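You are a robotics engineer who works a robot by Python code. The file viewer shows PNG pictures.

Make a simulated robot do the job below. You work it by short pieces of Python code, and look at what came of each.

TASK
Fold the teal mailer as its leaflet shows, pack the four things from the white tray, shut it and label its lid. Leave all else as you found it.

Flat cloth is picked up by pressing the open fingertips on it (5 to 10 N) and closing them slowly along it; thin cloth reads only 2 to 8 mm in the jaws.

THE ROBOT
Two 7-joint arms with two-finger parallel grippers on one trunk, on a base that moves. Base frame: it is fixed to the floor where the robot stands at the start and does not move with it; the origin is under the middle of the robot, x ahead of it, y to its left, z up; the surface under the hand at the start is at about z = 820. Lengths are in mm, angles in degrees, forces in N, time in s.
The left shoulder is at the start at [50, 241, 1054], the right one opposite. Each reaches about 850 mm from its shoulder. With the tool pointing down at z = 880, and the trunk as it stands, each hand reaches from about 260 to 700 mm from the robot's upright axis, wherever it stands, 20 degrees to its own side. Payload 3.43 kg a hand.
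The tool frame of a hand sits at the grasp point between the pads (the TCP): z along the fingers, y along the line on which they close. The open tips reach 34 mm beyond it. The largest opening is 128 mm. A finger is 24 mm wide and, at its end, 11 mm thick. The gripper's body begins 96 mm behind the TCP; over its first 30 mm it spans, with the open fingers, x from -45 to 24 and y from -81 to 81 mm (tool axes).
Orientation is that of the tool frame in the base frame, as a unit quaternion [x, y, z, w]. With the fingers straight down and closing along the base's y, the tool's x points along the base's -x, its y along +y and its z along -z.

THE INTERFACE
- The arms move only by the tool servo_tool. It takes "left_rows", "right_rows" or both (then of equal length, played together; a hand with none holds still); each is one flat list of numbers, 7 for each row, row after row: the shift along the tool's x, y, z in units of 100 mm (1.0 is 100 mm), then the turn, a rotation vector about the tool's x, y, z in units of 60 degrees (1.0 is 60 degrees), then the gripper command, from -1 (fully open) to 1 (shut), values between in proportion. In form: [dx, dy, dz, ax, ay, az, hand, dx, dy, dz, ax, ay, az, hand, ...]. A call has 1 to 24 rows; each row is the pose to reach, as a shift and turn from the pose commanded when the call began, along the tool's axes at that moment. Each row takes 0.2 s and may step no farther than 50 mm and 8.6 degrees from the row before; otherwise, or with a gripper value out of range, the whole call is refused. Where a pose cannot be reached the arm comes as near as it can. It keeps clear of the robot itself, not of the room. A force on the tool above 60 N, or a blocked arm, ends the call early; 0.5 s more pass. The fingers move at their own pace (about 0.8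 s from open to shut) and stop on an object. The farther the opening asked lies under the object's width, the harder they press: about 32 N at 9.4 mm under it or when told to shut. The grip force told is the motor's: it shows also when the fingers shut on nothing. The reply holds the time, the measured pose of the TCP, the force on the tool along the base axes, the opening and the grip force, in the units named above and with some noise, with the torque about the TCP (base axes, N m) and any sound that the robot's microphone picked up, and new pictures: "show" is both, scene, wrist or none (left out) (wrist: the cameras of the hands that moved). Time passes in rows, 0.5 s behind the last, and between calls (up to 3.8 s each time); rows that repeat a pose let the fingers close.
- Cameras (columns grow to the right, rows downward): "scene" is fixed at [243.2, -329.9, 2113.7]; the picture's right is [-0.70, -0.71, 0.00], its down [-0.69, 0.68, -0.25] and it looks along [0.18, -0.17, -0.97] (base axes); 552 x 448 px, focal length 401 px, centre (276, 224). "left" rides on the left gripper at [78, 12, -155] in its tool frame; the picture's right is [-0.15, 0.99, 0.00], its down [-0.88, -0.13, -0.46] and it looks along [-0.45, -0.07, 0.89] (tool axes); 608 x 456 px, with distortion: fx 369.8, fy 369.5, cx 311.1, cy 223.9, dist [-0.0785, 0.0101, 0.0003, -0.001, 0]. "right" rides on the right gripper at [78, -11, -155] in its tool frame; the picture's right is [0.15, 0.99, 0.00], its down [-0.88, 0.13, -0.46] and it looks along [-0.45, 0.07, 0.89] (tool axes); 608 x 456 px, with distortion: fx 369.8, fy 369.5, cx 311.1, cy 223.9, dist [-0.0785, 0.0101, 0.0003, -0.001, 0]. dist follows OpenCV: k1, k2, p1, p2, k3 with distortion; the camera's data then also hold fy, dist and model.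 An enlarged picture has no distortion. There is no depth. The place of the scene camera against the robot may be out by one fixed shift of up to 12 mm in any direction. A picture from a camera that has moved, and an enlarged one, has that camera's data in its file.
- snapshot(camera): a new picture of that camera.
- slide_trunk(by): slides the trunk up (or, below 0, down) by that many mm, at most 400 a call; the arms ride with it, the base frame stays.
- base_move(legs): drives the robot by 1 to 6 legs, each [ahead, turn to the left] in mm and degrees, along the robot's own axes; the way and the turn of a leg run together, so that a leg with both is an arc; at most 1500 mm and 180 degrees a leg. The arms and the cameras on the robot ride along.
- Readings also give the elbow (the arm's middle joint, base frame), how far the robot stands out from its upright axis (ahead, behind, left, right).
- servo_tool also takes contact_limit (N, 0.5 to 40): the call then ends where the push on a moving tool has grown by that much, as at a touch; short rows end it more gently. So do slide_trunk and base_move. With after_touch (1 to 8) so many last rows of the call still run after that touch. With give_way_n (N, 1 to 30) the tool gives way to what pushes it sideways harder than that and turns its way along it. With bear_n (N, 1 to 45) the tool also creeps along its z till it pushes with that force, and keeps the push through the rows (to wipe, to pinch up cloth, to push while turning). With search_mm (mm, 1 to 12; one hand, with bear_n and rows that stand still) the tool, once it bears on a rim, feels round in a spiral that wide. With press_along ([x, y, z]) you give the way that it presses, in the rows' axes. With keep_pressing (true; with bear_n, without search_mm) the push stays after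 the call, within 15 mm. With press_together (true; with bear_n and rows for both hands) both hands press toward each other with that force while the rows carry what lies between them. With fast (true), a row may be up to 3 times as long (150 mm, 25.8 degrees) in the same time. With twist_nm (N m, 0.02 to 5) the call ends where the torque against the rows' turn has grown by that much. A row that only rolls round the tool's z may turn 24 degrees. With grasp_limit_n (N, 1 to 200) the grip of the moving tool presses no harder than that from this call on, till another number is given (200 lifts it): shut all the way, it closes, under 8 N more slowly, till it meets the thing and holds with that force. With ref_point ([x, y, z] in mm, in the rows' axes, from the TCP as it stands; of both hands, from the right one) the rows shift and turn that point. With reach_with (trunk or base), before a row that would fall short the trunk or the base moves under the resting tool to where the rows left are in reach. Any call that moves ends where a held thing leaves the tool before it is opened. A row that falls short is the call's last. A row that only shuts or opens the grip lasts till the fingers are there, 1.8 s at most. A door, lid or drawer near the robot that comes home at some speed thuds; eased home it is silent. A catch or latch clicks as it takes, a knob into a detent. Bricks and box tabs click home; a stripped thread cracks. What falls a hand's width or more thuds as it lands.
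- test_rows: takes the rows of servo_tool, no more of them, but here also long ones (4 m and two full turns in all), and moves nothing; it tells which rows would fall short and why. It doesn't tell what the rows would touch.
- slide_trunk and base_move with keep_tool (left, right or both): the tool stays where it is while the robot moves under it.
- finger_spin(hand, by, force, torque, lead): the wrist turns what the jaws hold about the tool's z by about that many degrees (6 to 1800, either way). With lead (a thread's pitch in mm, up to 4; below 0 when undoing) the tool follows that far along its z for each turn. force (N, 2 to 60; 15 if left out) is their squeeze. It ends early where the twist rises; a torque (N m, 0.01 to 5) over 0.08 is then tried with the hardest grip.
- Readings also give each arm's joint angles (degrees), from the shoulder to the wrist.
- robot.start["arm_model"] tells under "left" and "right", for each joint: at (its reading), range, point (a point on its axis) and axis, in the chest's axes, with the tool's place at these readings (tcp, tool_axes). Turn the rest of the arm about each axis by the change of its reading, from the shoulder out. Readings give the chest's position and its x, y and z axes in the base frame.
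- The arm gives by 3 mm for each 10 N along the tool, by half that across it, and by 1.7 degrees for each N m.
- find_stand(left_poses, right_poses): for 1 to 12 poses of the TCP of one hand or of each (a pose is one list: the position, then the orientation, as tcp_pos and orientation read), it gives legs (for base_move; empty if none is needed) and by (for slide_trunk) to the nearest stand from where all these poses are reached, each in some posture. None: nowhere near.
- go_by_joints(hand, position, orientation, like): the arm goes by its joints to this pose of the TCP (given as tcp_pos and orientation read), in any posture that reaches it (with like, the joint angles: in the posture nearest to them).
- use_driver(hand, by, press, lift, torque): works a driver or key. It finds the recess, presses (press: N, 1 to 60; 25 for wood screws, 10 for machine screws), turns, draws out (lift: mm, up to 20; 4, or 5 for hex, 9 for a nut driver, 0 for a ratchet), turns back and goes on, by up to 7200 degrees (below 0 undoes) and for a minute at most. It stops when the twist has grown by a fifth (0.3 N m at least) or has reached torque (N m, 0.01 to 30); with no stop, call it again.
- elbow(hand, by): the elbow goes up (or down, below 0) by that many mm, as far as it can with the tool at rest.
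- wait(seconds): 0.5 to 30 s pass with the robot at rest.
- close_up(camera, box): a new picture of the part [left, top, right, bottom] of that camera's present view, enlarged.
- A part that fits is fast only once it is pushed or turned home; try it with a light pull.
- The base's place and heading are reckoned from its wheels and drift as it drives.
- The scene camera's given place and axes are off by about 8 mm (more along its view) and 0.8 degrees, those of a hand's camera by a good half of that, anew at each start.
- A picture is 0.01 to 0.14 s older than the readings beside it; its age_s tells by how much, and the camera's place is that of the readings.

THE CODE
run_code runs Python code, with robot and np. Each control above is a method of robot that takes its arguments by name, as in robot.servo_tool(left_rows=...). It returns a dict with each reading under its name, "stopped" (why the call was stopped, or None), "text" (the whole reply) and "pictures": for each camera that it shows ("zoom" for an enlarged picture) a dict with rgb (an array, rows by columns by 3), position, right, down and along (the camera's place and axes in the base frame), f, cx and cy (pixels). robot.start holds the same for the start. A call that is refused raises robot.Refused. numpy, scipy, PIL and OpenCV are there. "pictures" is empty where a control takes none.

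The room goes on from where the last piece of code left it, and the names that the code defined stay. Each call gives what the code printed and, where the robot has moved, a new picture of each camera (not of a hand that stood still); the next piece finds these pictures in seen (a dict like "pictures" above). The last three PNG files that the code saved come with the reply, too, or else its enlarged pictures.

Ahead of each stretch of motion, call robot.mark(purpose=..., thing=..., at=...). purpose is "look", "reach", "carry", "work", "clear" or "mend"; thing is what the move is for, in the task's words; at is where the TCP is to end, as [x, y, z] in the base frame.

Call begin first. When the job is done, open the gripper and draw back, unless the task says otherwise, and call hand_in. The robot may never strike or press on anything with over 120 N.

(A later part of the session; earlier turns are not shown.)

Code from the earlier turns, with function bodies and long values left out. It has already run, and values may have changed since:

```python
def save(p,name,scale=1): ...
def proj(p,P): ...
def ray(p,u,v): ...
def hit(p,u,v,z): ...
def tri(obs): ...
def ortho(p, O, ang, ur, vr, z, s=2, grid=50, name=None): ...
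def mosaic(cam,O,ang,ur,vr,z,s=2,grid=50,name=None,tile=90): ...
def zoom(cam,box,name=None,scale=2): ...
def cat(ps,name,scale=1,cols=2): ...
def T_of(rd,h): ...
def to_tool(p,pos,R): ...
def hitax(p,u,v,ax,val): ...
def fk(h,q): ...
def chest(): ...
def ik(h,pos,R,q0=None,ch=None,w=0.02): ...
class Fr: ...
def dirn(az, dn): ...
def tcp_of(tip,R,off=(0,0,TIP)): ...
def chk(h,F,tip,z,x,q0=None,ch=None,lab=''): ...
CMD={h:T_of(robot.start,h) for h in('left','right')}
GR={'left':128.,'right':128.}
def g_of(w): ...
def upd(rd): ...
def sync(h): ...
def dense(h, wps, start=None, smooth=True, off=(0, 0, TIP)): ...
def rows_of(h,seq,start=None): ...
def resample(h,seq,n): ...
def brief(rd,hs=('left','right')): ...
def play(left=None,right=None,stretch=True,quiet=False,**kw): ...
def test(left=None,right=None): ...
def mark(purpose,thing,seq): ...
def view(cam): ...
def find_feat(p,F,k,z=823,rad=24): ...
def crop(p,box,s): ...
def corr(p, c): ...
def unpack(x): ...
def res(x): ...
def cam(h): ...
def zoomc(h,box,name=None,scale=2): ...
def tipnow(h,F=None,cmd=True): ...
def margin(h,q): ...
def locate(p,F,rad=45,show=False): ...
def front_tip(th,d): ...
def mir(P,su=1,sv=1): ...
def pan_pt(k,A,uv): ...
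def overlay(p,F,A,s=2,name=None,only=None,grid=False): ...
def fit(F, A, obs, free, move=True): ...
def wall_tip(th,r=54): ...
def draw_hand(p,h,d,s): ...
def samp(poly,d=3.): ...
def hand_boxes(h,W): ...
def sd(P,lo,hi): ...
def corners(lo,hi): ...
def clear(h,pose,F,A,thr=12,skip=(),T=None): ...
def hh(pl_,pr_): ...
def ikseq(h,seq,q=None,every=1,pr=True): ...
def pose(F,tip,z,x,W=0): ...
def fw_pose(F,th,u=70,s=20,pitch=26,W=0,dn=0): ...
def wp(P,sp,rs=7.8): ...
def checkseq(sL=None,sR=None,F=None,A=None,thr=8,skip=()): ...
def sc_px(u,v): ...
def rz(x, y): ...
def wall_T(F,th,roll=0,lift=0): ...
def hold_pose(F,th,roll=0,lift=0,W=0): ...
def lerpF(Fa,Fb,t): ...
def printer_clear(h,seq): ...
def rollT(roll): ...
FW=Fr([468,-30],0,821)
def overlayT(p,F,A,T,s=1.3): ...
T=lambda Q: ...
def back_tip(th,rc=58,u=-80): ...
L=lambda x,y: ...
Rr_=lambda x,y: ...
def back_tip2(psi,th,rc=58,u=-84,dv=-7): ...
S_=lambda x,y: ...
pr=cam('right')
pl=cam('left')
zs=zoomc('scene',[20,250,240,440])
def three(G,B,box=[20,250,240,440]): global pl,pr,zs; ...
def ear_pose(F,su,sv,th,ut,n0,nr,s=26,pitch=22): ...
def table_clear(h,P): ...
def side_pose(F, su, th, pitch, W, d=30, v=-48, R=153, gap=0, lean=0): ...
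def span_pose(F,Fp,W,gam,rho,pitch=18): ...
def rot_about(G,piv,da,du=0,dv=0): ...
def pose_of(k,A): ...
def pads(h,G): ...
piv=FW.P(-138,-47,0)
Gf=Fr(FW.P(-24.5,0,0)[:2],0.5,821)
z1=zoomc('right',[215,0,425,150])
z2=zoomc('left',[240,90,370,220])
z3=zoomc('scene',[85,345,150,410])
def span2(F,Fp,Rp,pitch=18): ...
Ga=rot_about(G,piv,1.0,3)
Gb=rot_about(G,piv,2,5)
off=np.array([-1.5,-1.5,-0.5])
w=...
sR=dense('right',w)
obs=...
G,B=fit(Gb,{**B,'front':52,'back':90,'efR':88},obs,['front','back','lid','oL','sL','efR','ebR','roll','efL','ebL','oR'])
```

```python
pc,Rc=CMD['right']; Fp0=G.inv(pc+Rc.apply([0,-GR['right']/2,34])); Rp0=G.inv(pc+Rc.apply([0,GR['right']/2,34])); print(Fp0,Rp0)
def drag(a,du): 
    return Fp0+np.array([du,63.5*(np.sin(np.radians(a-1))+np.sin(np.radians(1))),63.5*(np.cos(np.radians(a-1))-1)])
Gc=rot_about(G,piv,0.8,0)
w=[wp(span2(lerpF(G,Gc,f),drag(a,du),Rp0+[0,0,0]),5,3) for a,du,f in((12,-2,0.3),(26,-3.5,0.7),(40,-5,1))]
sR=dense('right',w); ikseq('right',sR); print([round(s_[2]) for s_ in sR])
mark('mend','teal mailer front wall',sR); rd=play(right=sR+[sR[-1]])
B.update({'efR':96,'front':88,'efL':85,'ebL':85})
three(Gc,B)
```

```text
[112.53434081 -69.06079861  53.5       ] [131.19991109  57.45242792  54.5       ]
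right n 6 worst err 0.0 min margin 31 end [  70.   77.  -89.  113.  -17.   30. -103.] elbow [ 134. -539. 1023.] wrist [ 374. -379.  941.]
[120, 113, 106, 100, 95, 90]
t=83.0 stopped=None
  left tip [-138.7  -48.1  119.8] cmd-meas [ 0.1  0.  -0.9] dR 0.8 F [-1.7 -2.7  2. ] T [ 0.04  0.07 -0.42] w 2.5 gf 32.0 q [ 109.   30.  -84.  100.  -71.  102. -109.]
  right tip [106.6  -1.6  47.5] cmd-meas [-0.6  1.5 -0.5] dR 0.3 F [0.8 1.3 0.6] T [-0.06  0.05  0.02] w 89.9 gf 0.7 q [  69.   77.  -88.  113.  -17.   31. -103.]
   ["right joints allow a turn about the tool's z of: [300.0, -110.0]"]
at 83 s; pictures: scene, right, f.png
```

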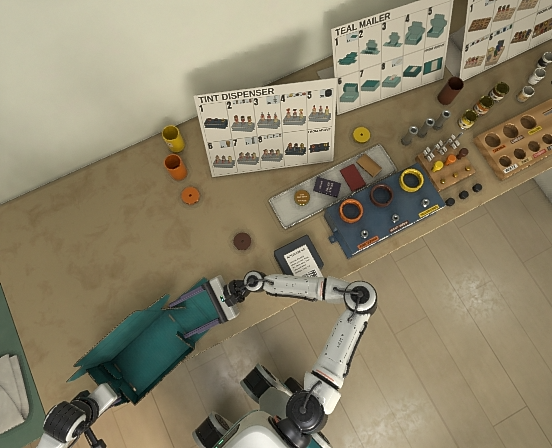

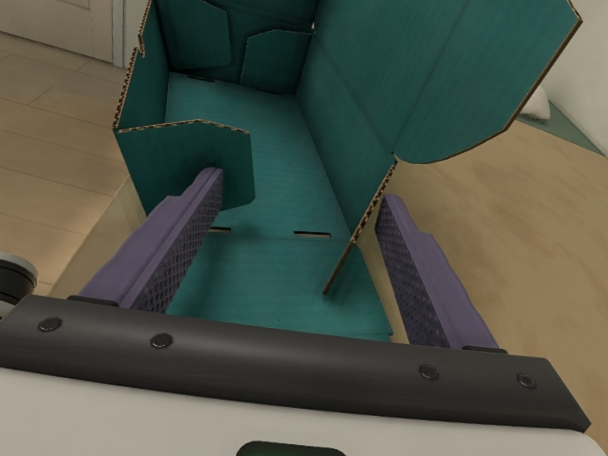

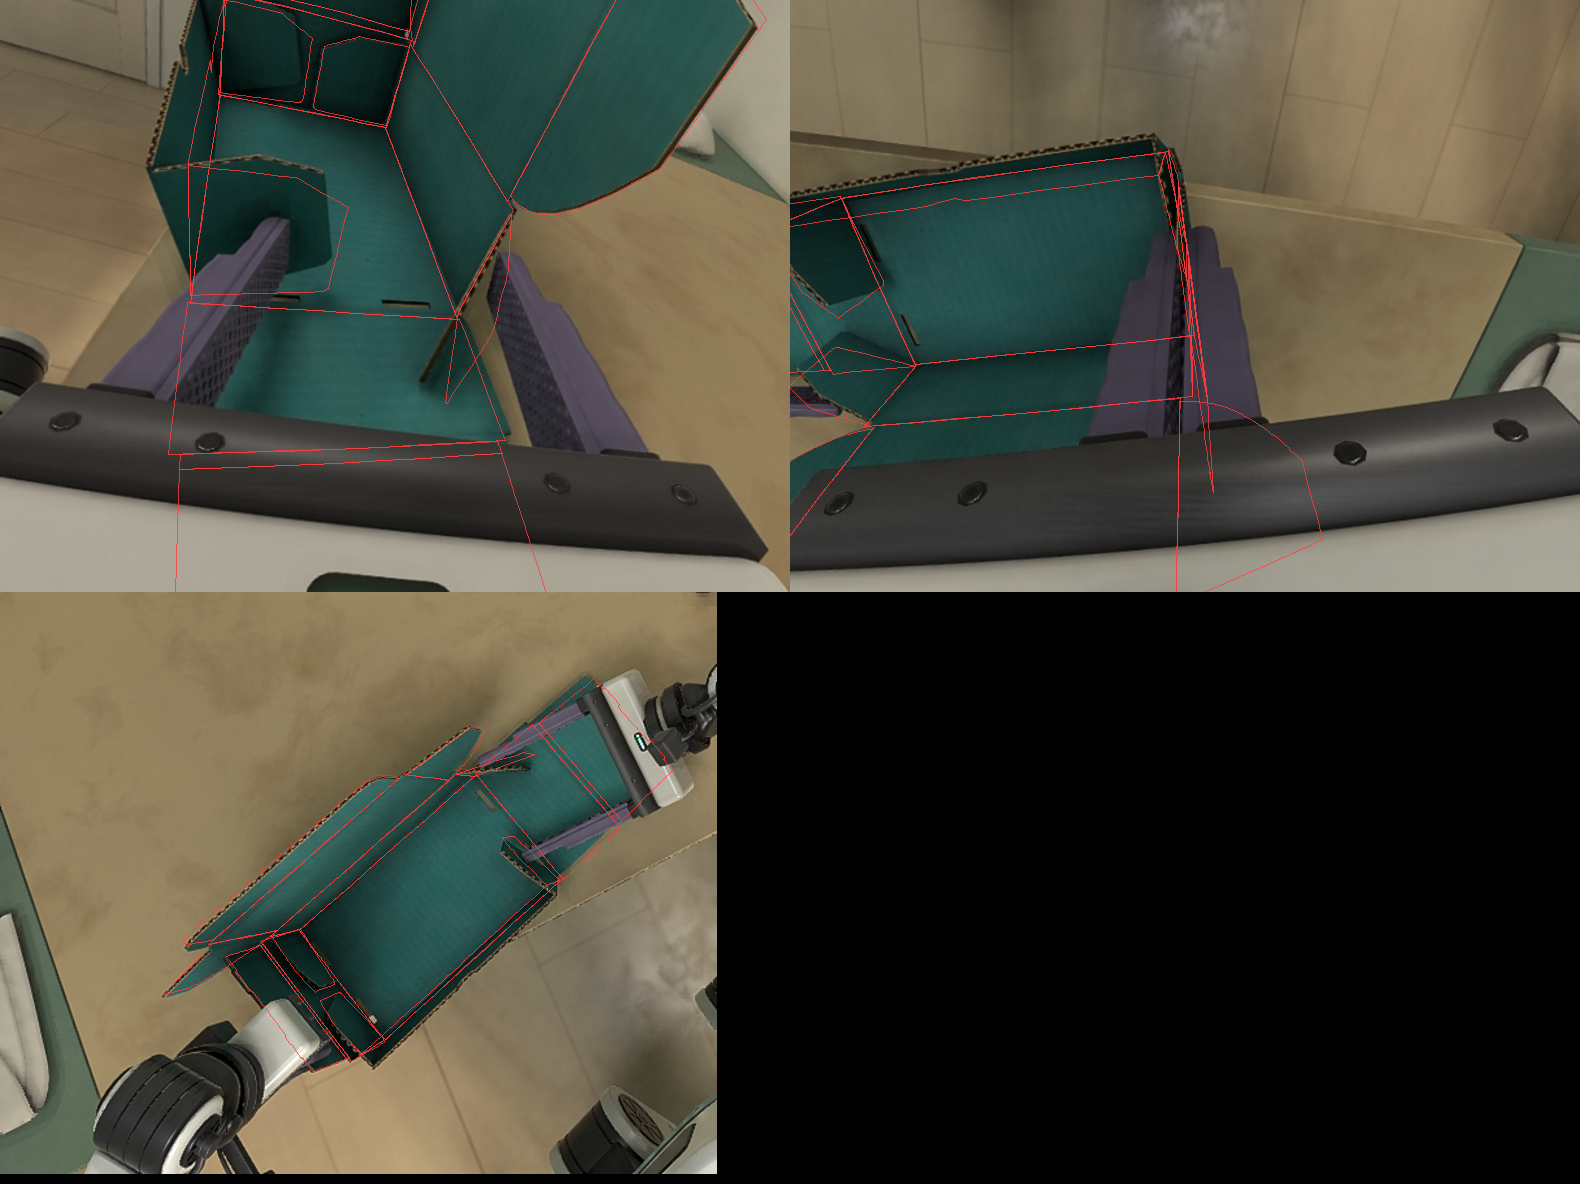

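```python
G=Gc; pc,Rc=CMD['right']; Fp0=G.inv(pc+Rc.apply([0,-GR['right']/2,34])); Rp0=G.inv(pc+Rc.apply([0,GR['right']/2,34])); print(Fp0,Rp0,pads('right',G))
B.update({'front':70,'efR':58,'ebR':33})
Gd=rot_about(G,piv,-1.5,0)
w=[wp(span2(G,[128,-28,41],Rp0),10,6),wp(span2(lerpF(G,Gd,.5),[152,-34,55],Rp0+[0,0.5,0]),12,6),wp(span2(Gd,[152,-48,92],Rp0+[0,2,0],15),12,6),wp(span2(Gd,[124,-56,96],Rp0+[0,2,0],14),10,6)]
sR=dense('right',w); ikseq('right',sR); print([round(s_[2]) for s_ in sR],printer_clear('right',sR))
for s_ in sR: print([c_ for c_ in clear('right',s_,Gd,B,thr=7) if c_[1][-1]!='+' or c_[2]!='ebR'])
```

```text
[107.53434081 -27.99072597  39.34876855] [131.19991109  57.45242792  54.5       ] (array([108.2, -29.5,  40. ]), array([131.8,  55.9,  55.1]))
right n 11 worst err 0.0 min margin 37 end [ 78.  71. -92.  98. -14.  57. -76.] elbow [ 168. -528. 1028.] wrist [ 434. -407.  959.]
[88, 87, 89, 91, 94, 99, 106, 112, 117, 120, 123] 25
[(-6.5, 'tip-', 'efR')]
[(-6.5, 'tip-', 'efR')]
[(-6.5, 'tip-', 'efR')]
[(-3.5, 'tip-', 'efR')]
[(3.2, 'tip-', 'efR')]
[(4.2, 'tip-', 'efR')]
[]
[]
[]
[]
[(6.7, 'tip-', 'efR')]
at 83 s; pictures: none, as the robot has not moved
```

```python
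mark('mend','teal mailer front wall',sR); rd=play(right=sR)
three(Gd,B)
```

```text
t=85.7 stopped=None
  left tip [-138.6  -48.1  119.7] cmd-meas [-0.   0.  -0.8] dR 0.5 F [-1.4 -1.7  2.8] T [ 0.    0.07 -0.26] w 2.4 gf 31.8 q [ 109.   30.  -84.  100.  -71.  102. -108.]
  right tip [116.3 -19.9  75.2] cmd-meas [-1.9 -0.  -0. ] dR 0.3 F [ 0.6  1.5 -0.3] T [ 0.07 -0.03 -0.06] w 122.7 gf 0.5 q [ 80.  71. -94.  99. -13.  57. -77.]
   ["right joints allow a turn about the tool's z of: [270.0, -100.0]"]
at 86 s; pictures: scene, right, f.png
```

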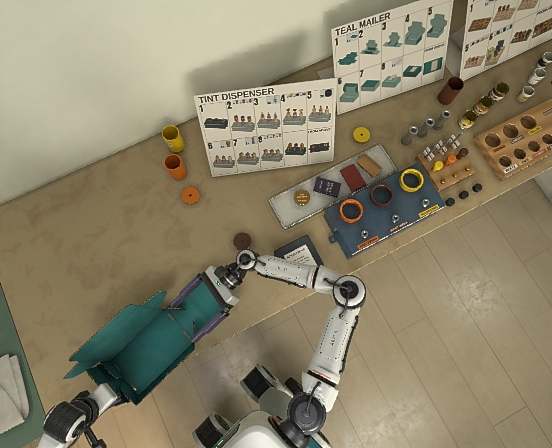

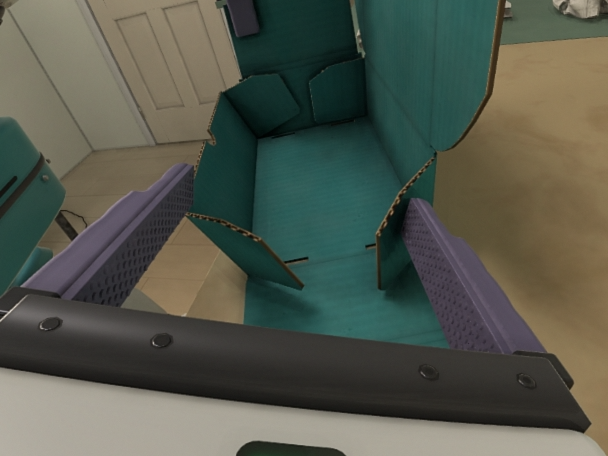

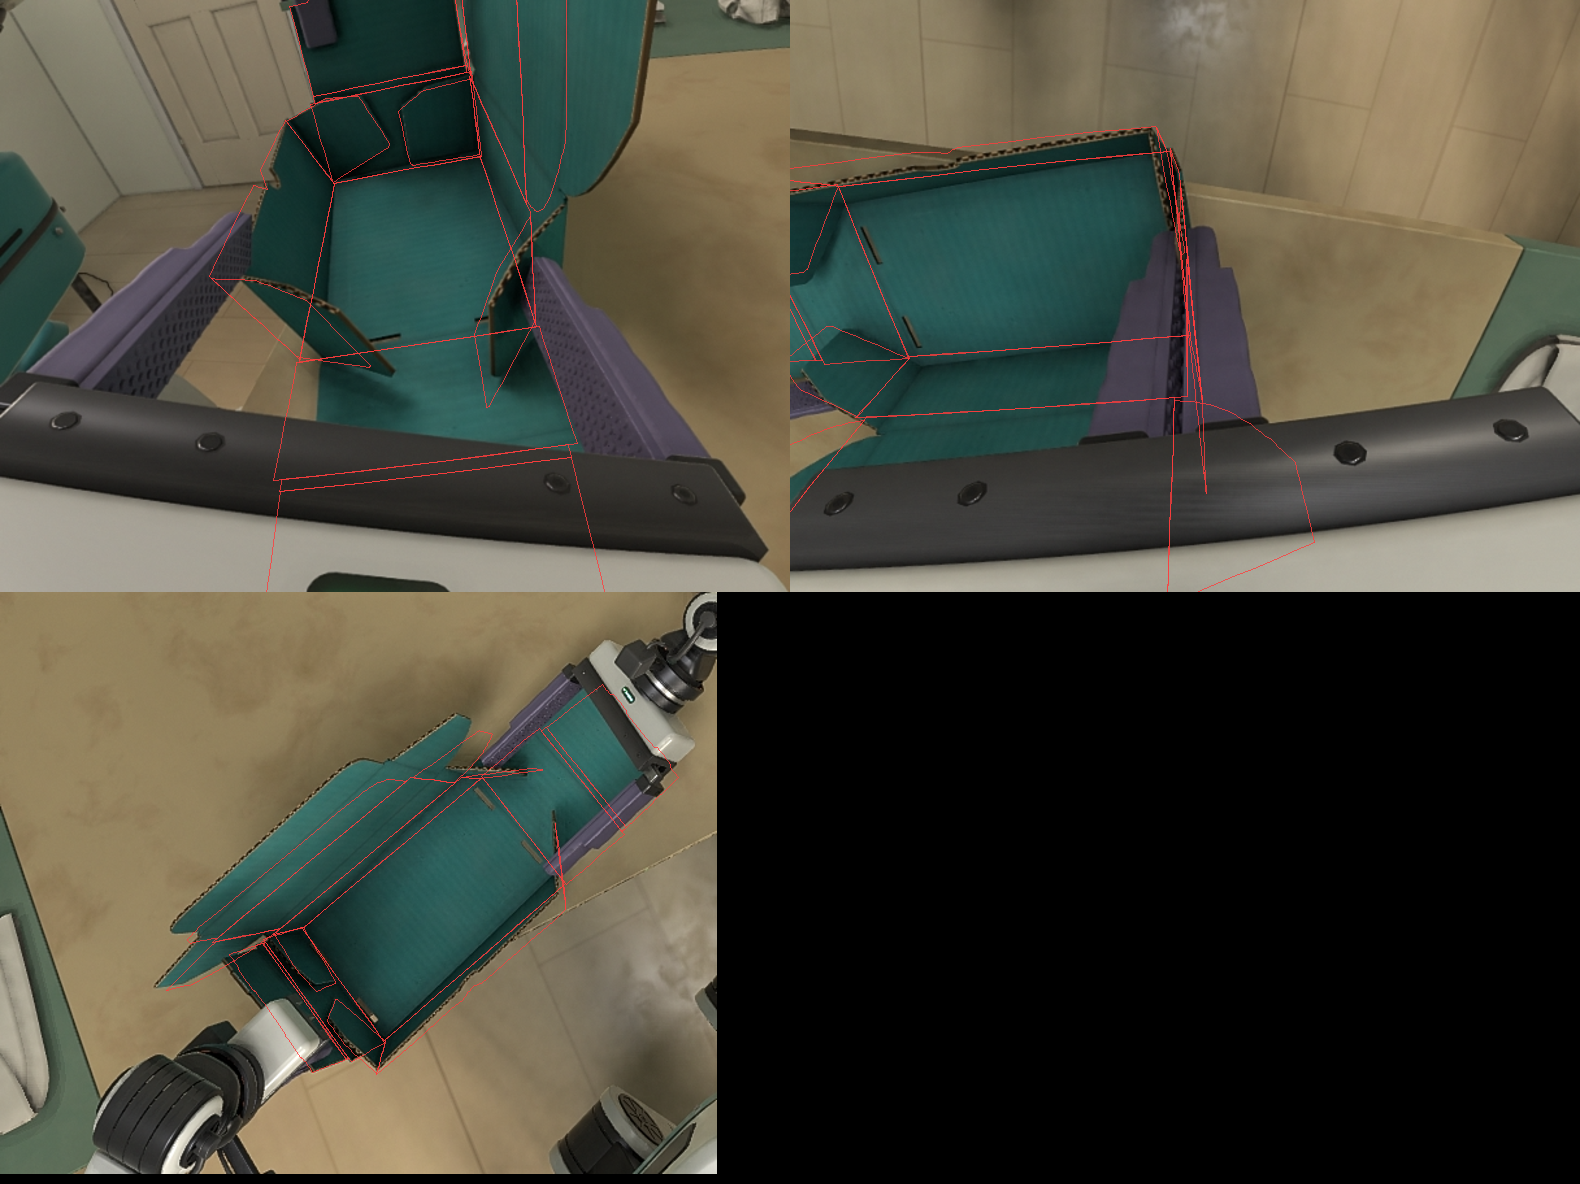

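```python
obs=[(pr,'floor',(106.6,-22),Rr_(400,336)),(pr,'floor',(106.6,22),Rr_(475,320)),(pr,'back',(102.2,142),Rr_(563,194)),(pr,'ebR',(174.5,74),Rr_(495,375)),(pr,'front',(110,-141.8),Rr_(243,278)),(pr,'efR',(174.5,-74),Rr_(393,373)),(pr,'efR',(174.5,-124),Rr_(339,310)),(pr,'front',(-110,-141.8),Rr_(287,119)),(pr,'oR',(186.6,70.2),Rr_(586,448)),
(pl,'floor',(106.6,36.7),L(912,332)),(pl,'floor',(106.6,-36.2),L(871,245)),(pl,'front',(-110,-141.8),L(1154,130)),(pr,'efL',(-174.5,-74),Rr_(392,149)),(pr,'ebL',(-174.5,74),Rr_(410,165)),
(zs,'dL',(-165.8,247),S_(155,987)),(zs,'iL',(-263.7,63),S_(222,958)),(zs,'front',(-110,-141.8),S_(378,1069)),(zs,'floor',(106.6,36.7),S_(484,798)),(zs,'floor',(106.6,-36.2),S_(532,851)),(zs,'ebR',(174.5,124),S_(519,773))]
G,B=fit(Gd,{**B,'front':73,'back':84,'ebR':45},obs,['front','back','lid','oL','sL','efR','ebR','roll','efL','ebL'])
print(FW.inv(G.O),G.ang); print(pads('right',G),pads('left',G))
print(pan_pt('efR',B,[(110,-140),(130,-139),(150,-137.5),(162,-131),(174.5,-124)]).round(1)); print(pan_pt('ebR',B,[(110,140),(130,139),(150,137.5),(174.5,124)]).round(1))
cat([overlay(pr,G,B,1.3),overlay(pl,G,B,1.3)],'f.png')
```

```text
shift [-1.9  5.9  2.6] {'front': np.float64(72.8), 'back': np.float64(84.9), 'lid': np.float64(3.7), 'oL': np.float64(86.4), 'sL': np.float64(0.0), 'efR': np.float64(53.1), 'ebR': np.float64(45.4), 'roll': np.float64(0.0), 'efL': np.float64(96.3), 'ebL': np.float64(103.2)} res [ -3.4   2.8  -3.5   4.5  -0.6  -0.4  -5.    5.   -7.6  -3.3   0.2   0.1
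  -2.2  -1.5   0.8  -1.9  14.8 -13.6  -1.6   0.9  -0.5   0.7  -2.5   5.4
   0.2   0.    2.4  -1.9   0.6  -0.4   1.    1.1  -3.    1.1   4.3   2.8
   2.6   3.9  -2.   -2.8]
[-14.34698065  -6.0973636    0.        ] -1.7699508600226057
(array([124.5, -67.2,  95.8]), array([137.5,  47.6,  54.6])) (array([-121.7,  -45.8,  119.7]), array([-124.1,  -45.8,  119.7]))
[[110.  -89.9  69.5]
 [122.  -74.3  73.3]
 [134.  -58.6  76.6]
 [141.3 -47.5  73.2]
 [148.8 -35.9  69.5]]
[[110.   75.1  72.4]
 [124.1  60.9  72.7]
 [138.1  46.6  72.5]
 [155.3  28.   60.6]]
at 86 s; pictures: f.png
```

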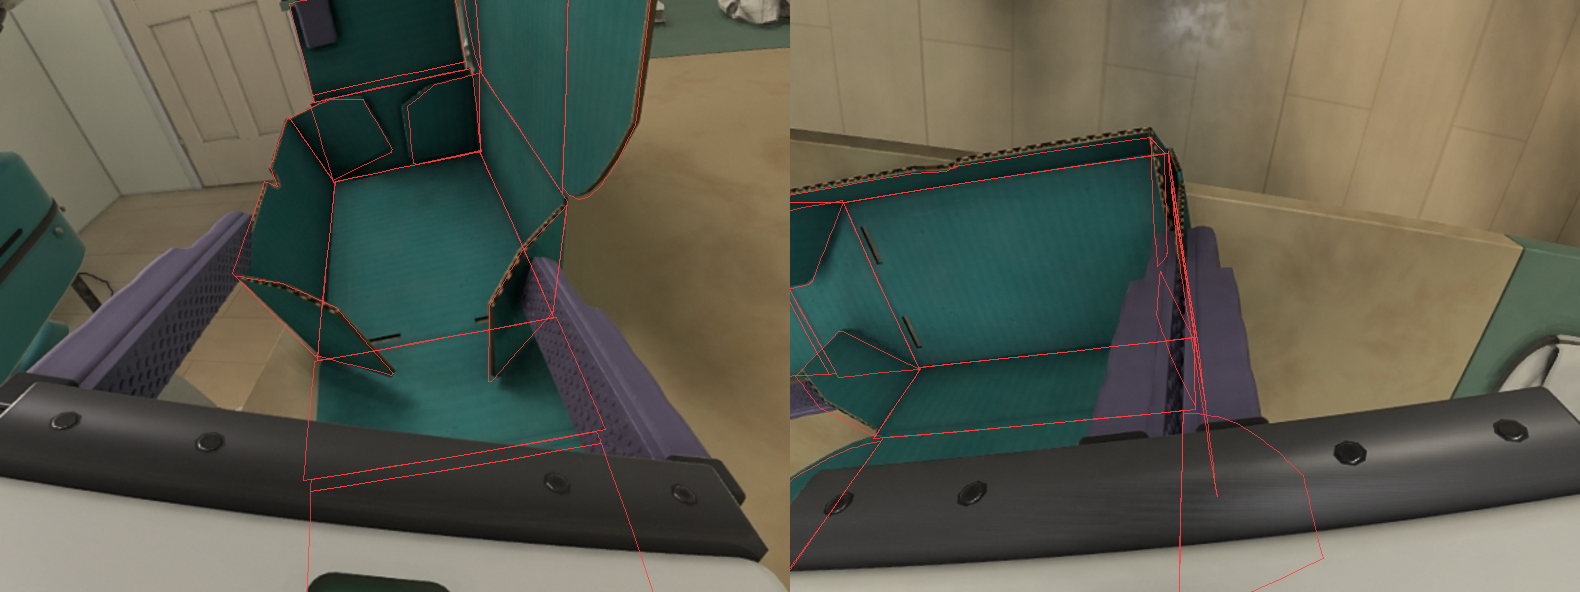

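```python
obs2=[o for o in obs if o[1]!='oR']
G,B=fit(G,B,obs2,['front','back','lid','oL','sL','efR','ebR','roll','efL','ebL'])
print(FW.inv(G.O),G.ang); print(pads('right',G),pads('left',G))
pc,Rc=CMD['right']; Fp0=G.inv(pc+Rc.apply([0,-GR['right']/2,34])); Rp0=G.inv(pc+Rc.apply([0,GR['right']/2,34])); print('cmd',Fp0,Rp0)
def top_pose(F,K,Rp,pitch=14,over=10):
    Fp=np.array(K,float)+[-9,4,10]
    for _ in range(6):
        P=span2(F,Fp,Rp,pitch); x=F.iD(P[1].apply([1,0,0]));z=F.iD(P[1].apply([0,0,1])); Fp=np.array(K)+12*x+over*z
    return span2(F,Fp,Rp,pitch),Fp
def earK(th,be,t=36,depth=0):
    K=pan_pt('efR',{'front':th,'efR':be},[(110+t,-(140-t*2.5/40))])[0]; r=K-[K[0],-68.8,1.5]; return K-depth*r/np.linalg.norm(r)
for th,be,d in((B['front'],B['efR'],-4),(B['front']+2,B['efR'],2),(82,56,3),(92,60,3.5)):
    P,Fp=top_pose(G,earK(th,be,depth=d),Rp0); print(th,earK(th,be,depth=d).round(1),Fp.round(1),round(P[2],1))
```

```text
shift [-0.6  1.7  0.8] {'front': np.float64(71.6), 'back': np.float64(87.2), 'lid': np.float64(-1.1), 'oL': np.float64(87.2), 'sL': np.float64(-0.0), 'efR': np.float64(50.6), 'ebR': np.float64(46.9), 'roll': np.float64(-0.5), 'efL': np.float64(95.8), 'ebL': np.float64(97.7)} res [ 0.6  1.9  0.4  3.  -1.6 -2.2 -2.1  3.2 -4.9 -3.2  2.6  1.1 -1.3 -0.4
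  0.4  0.3  0.6  3.3  0.9  3.7 -2.8  2.9  0.1  0.   1.6 -0.9 -1.8  1.3
  1.4  1.5 -1.   1.6  1.3  1.1  0.3  1.4 -4.1 -0.8]
[-14.85190306  -4.38074124   0.        ] -0.9839145779682156
(array([124.1, -70.6,  95.8]), array([138.7,  44. ,  54.6])) (array([-121.8,  -45.8,  119.7]), array([-124.2,  -45.8,  119.7]))
cmd [122.52889239 -70.92229328  96.        ] [136.50759083  43.90670055  54.5       ]
71.58891364611002 [132.9 -64.   79.7] [120.5 -59.3  88. ] 109.7
73.58891364611002 [132.9 -61.8  73.5] [120.5 -57.5  82. ] 106.3
82 [130.1 -49.6  71. ] [117.8 -44.7  79.3] 93.9
92 [128.  -36.8  66.2] [115.9 -31.3  74.3] 80.5
at 86 s; pictures: none, as the robot has not moved
```

```python
w=[wp(top_pose(G,earK(th,be,depth=d)+[-1.5,0,0],Rp0)[0],sp,3) for th,be,d,sp in((71.6,50.6,-3,6),(73,51,2.5,3),(82,56,3.5,4),(92,61,3.5,4))]
sR=dense('right',w); ikseq('right',sR)
mark('mend','teal mailer front wall',sR); rd=play(right=sR+[sR[-1]])
B.update({'front':91,'efR':60})
three(G,B)
```

```text
right n 6 worst err 0.0 min margin 38 end [ 81.  74. -95. 106. -19.  43. -74.] elbow [ 153. -533. 1033.] wrist [ 409. -391.  967.]
t=87.3 stopped=None
  left tip [-138.6  -48.   119.7] cmd-meas [-0.  -0.1 -0.8] dR 0.3 F [-1.  -1.6  2.9] T [-0.26  0.08 -0.12] w 2.4 gf 32.3 q [ 109.   30.  -84.  100.  -71.  102. -108.]
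  right tip [ 1.113e+02 -1.000e-01  6.780e+01] cmd-meas [-1.   0.2 -3.1] dR 0.7 F [2.5 1.3 4.9] T [-0.16  0.18 -0.03] w 79.9 gf 0.6 q [ 80.  74. -94. 106. -18.  43. -75.]
   ["right joints allow a turn about the tool's z of: [270.0, -100.0]"]
at 87 s; pictures: scene, right, f.png
```

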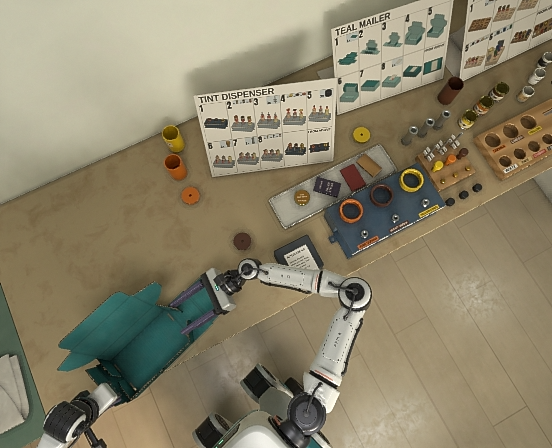

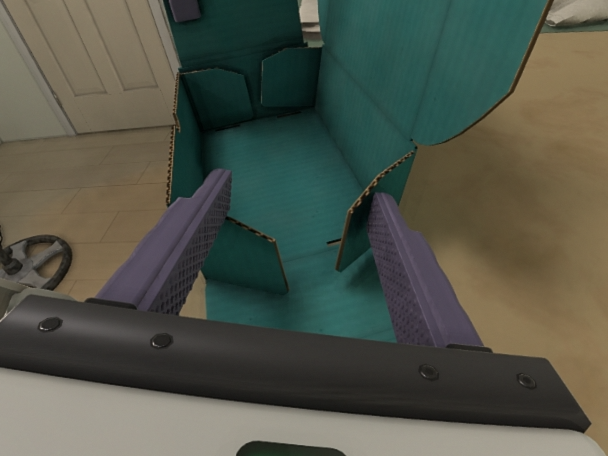

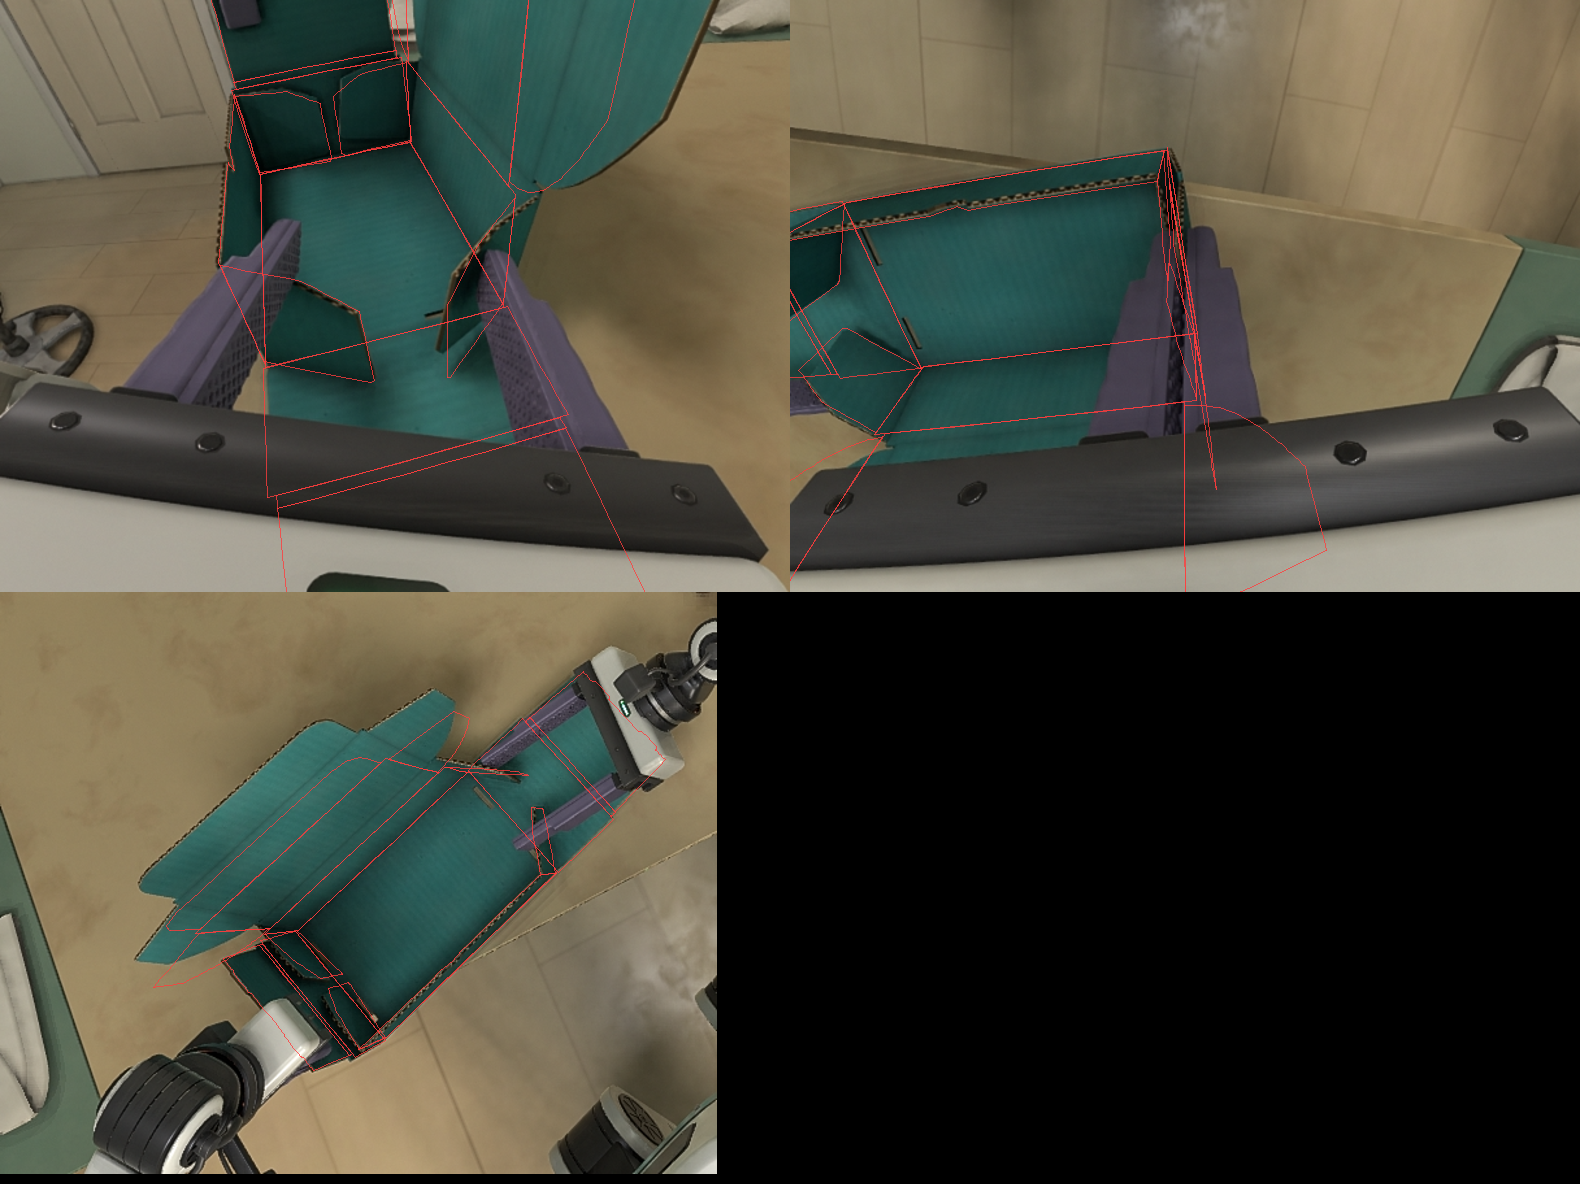

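```python
B.update({'front':91,'efR':60,'back':60,'ebR':30})
def topK(F,u,v,Rp,depth=3.5,pitch=14,over=10):
    # lower the finger's underside onto the front ear's top outline (wall upright)
    t=np.hypot(u-110,v+68.8); be=np.degrees(np.arctan2(v+68.8,u-110))
    E=pan_pt('efR',{'front':91,'efR':be},[(110+a_,-np.interp(a_,[0,40,64.5],[140,137.5,124])) for a_ in np.arange(10,64,1.)])
    P,Fp=top_pose(F,[u,v,70],Rp,pitch,over)
    for _ in range(3):
        Q=P[1].inv().apply(F.P(E)-P[0]); m=(Q[:,1]<=-P[2]/2+0.3)&(Q[:,1]>=-P[2]/2-9)&(Q[:,2]<34)
        gap=(-12-Q[m,0]).min(); Fp=Fp-[0,0,gap+depth]; P=span2(F,Fp,Rp,pitch)
    return P,Fp
pl_=[((126.5,-36),(143,52,54),3.5),((119,-30),(148,70,50),3),((111,-22),(140,92,37),3)]
for (u,v),Rp,d in pl_:
    P,Fp=topK(G,u,v,Rp,d); print(Fp.round(1),round(P[2]),[c_ for c_ in clear('right',P,G,B,thr=8) if c_[2]!='efR'])
sR=dense('right',[wp(topK(G,u,v,Rp,d)[0],4,3) for (u,v),Rp,d in pl_]); ikseq('right',sR); print([round(s_[2]) for s_ in sR],printer_clear('right',sR))
pc,Rc=CMD['right']; print(G.inv(pc+Rc.apply([0,-GR['right']/2,34])))
```

```text
[114.6 -29.6  74.2] 89 [(1.1, 'tip+', 'ebR')]
[107.4 -22.7  74. ] 104 [(-3.6, 'tip+', 'ebR')]
[ 99.2 -14.8  71.2] 119 []
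right n 10 worst err 0.0 min margin 35 end [ 82.  70. -96. 102. -21.  40. -69.] elbow [ 175. -524. 1030.] wrist [ 430. -381.  964.]
[86, 91, 96, 100, 105, 108, 111, 113, 116, 119] 45
[113.8793071  -30.70217028  74.2226922 ]
at 87 s; pictures: none, as the robot has not moved
```

```python
mark('mend','teal mailer back wall',sR); rd=play(right=sR)
B.update({'efR':88,'back':62,'ebR':32})
three(G,B)
```

```text
t=89.7 stopped=None
  left tip [-140.1  -47.1  118.3] cmd-meas [ 1.7 -1.   0.6] dR 0.2 F [-0.9 -0.7  0.2] T [-0.02 -0.01  0.02] w 2.0 gf 31.9 q [ 108.   30.  -84.  100.  -71.  102. -108.]
  right tip [106.8  31.2  53.1] cmd-meas [-1.4  1.1  1. ] dR 0.2 F [ 0.  -0.3  0.2] T [-0.04 -0.01 -0.01] w 119.0 gf 0.0 q [ 82.  70. -96. 102. -20.  40. -70.]
   ["right joints allow a turn about the tool's z of: [270.0, -110.0]"]
at 90 s; pictures: scene, right, f.png
```

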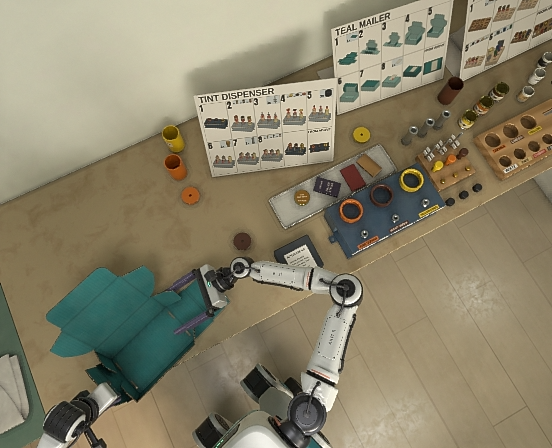

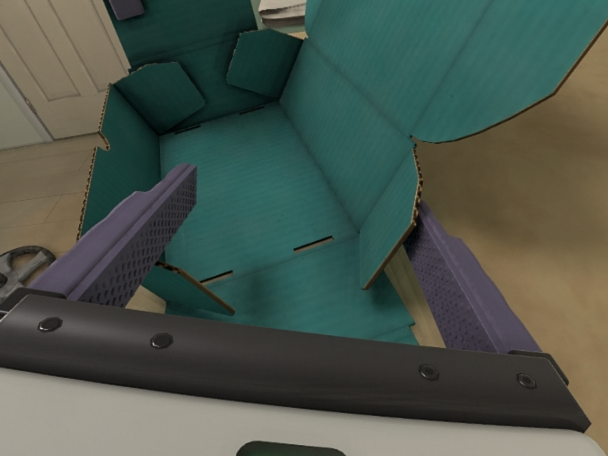

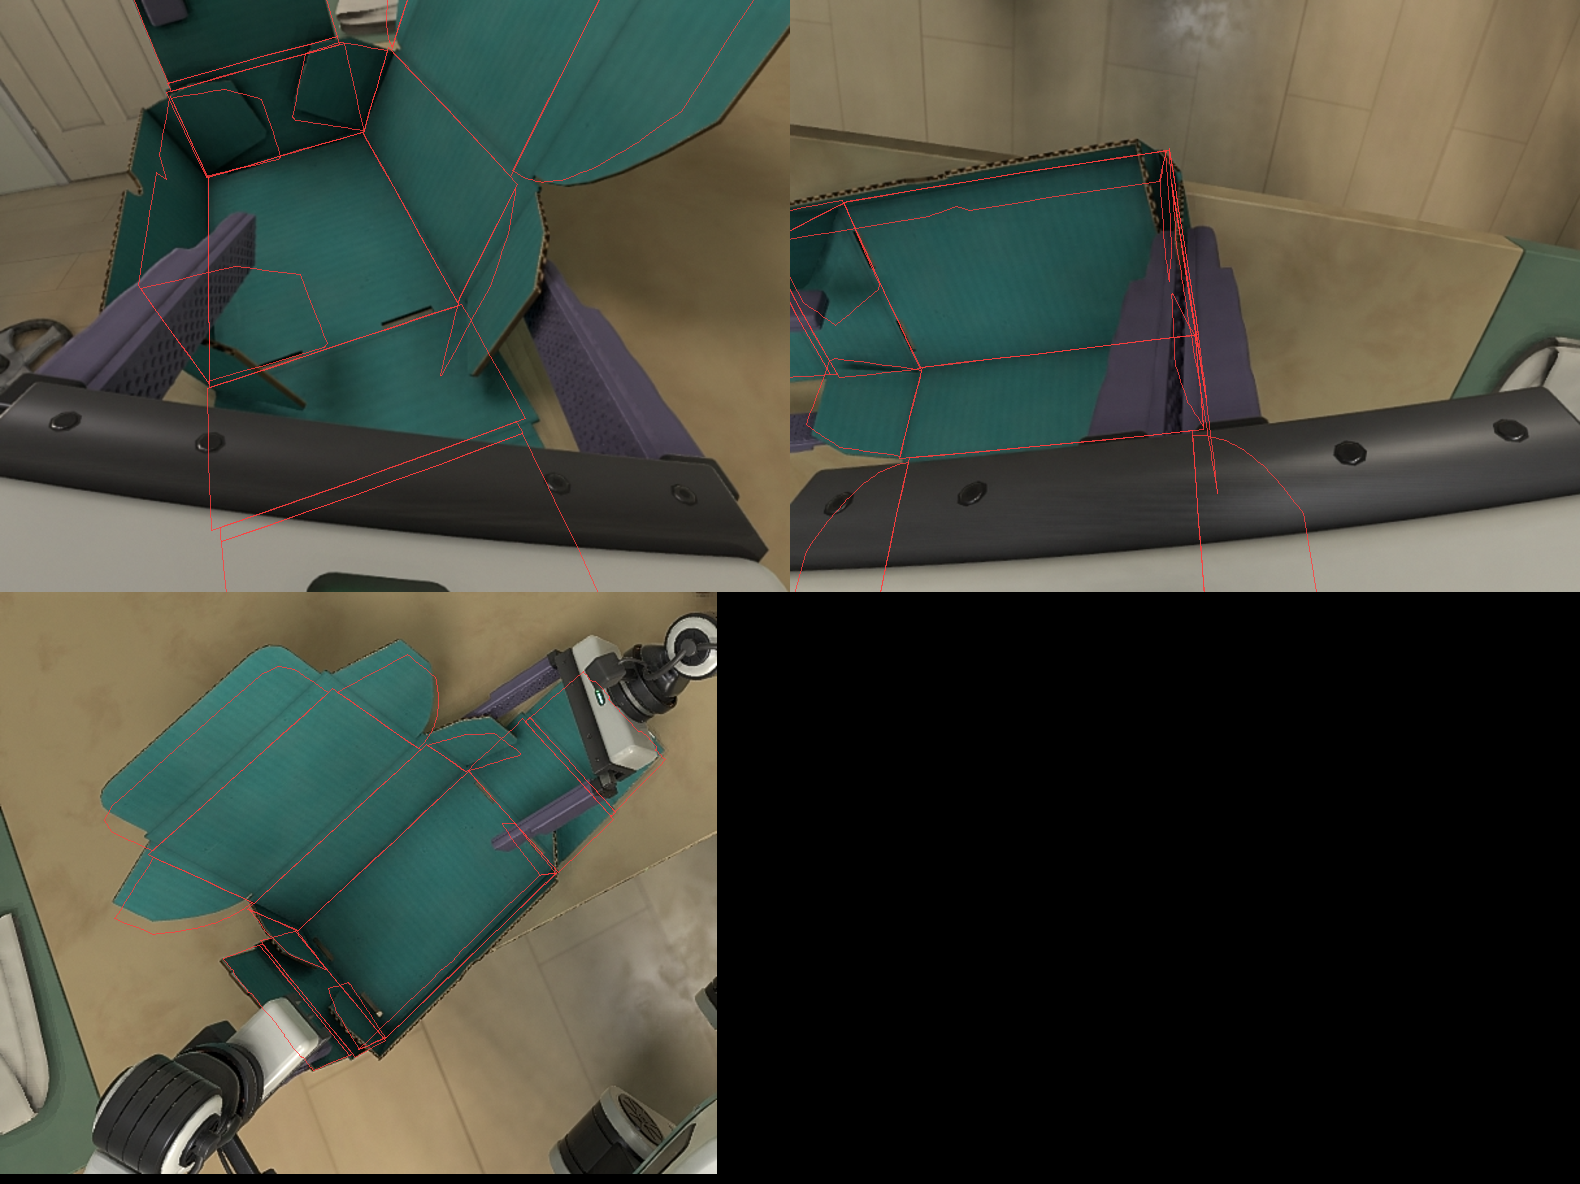

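```python
obs=[(pr,'floor',(106.6,36.7),Rr_(407,315)),(pr,'floor',(106.6,-22),Rr_(302,353)),(pr,'back',(102.2,142),Rr_(534,177)),(pr,'ebR',(174.5,74),Rr_(475,374)),(pr,'efR',(174.5,-74),Rr_(303,406)),(pr,'efR',(174.5,-124),Rr_(229,347)),(pr,'front',(-110,-141.8),Rr_(144,109)),(pr,'oR',(186.6,70.2),Rr_(539,421)),
(pl,'front',(-110,-141.8),L(1138,142)),(pl,'floor',(-110,-68.8),L(1165,152)),(pr,'efL',(-174.5,-74),Rr_(266,135)),(pr,'ebL',(-174.5,74),Rr_(295,107)),
(zs,'dL',(-165.8,247),S_(113,902)),(zs,'iL',(-263.7,63),S_(220,961)),(zs,'front',(-110,-141.8),S_(379,1057)),(zs,'front',(110,-141.8),S_(557,880)),(zs,'floor',(106.6,36.7),S_(484,795)),(zs,'ebR',(174.5,124),S_(490,718))]
G,B=fit(G,{**B,'front':77,'back':59,'ebR':22,'efR':52},obs,['front','back','lid','oL','sL','efR','ebR','roll','efL','ebL'])
print(FW.inv(G.O),G.ang); print(pads('right',G),pads('left',G))
cat([overlay(pr,G,B,1.3),overlay(pl,G,B,1.3)],'f.png')
print(pan_pt('efR',B,[(110,-140),(130,-139),(150,-137.5),(162,-131),(174.5,-124)]).round(1))
```

```text
shift [3.9 2.3 0.9] {'front': np.float64(74.4), 'back': np.float64(55.3), 'lid': np.float64(-1.0), 'oL': np.float64(84.8), 'sL': np.float64(0.0), 'efR': np.float64(50.0), 'ebR': np.float64(26.5), 'roll': np.float64(-0.2), 'efL': np.float64(87.8), 'ebL': np.float64(94.1)} res [ 1.2  2.4  1.2  1.2 -0.3  2.3 -1.4  2.6  3.   0.5  2.9  2.3 -0.1 -0.2
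 -0.1 -0.7  2.8 -0.6 -4.7  1.   2.3 -0.8  0.4 -0.2 -2.6  0.7  0.3  0.3
 -0.8  6.5 -0.3  5.3  1.2 -1.3 -1.  -0.4]
[-10.92650278  -2.16332483   0.        ] -0.09028380283162873
(array([ 96.5, -19.5,  70. ]), array([138.9,  86.5,  36.3])) (array([-128.1,  -45.1,  118.3]), array([-130.1,  -45.1,  118.3]))
[[109.8 -88.   70.1]
 [122.6 -72.9  73.3]
 [135.5 -57.8  76. ]
 [143.2 -47.2  72.2]
 [151.2 -36.   68.1]]
at 90 s; pictures: f.png
```

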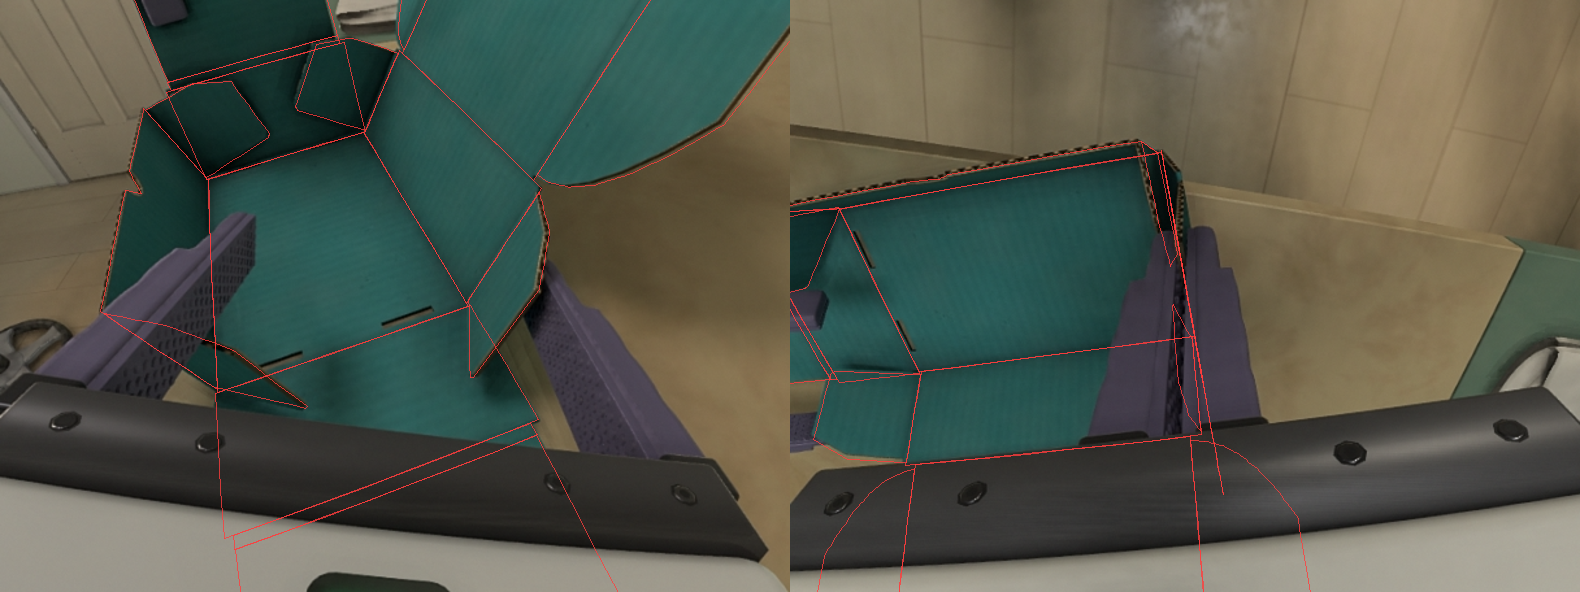

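```python
def Gt(a): return rot_about(G,piv,-a,0)
w=[(0,(112,-12,84),(137,101,40),10),(0,(119,-6,88),(104,106,43),10),(2,(119,-22,92),(104,91,51),7),(3.5,(119,-38,92),(104,79,56),6),(4,(119,-48,91),(104,70,58),5)]
for a_,Fp,Rp,sp in w[:2]: P=span2(G,Fp,Rp,11); print(round(P[2]),clear('right',P,G,B,thr=8))
sR=dense('right',[wp(span2(Gt(a_),Fp,Rp,11),sp,5) for a_,Fp,Rp,sp in w]); ikseq('right',sR); print([round(s_[2]) for s_ in sR],printer_clear('right',sR))
```

```text
124 []
122 [(3.0, 'tip+', 'back'), (3.5, 'tip+', 'ebR'), (6.3, 'tip+', 'lid')]
right n 16 worst err 0.0 min margin 30 end [ 75.  61. -90.  84. -10.  70. -86.] elbow [ 213. -501. 1010.] wrist [ 486. -400.  935.]
[121, 124, 123, 123, 122, 122, 121, 121, 121, 121, 122, 122, 123, 123, 123, 123] 26
at 90 s; pictures: none, as the robot has not moved
```

```python
mark('mend','teal mailer back wall',sR); rd=play(right=sR)
B.update({'back':90,'ebR':25})
three(Gt(4),B)
```

```text
t=93.3 stopped=None
  left tip [-138.2  -49.   119.4] cmd-meas [-0.4  0.7 -0.5] dR 1.6 F [-1.3 -3.7  0.8] T [-0.28  0.07 -0.75] w 2.7 gf 31.8 q [ 108.   30.  -84.   99.  -71.  102. -110.]
  right tip [106.7  -6.6  74.6] cmd-meas [-2.8 -1.3 -0.1] dR 0.5 F [ 0.7  2.9 -1.9] T [ 0.07 -0.02 -0.18] w 123.3 gf 1.9 q [ 75.  61. -90.  85. -10.  69. -86.]
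   ["right joints allow a turn about the tool's z of: [280.0, -100.0]"]
at 93 s; pictures: scene, right, f.png
```

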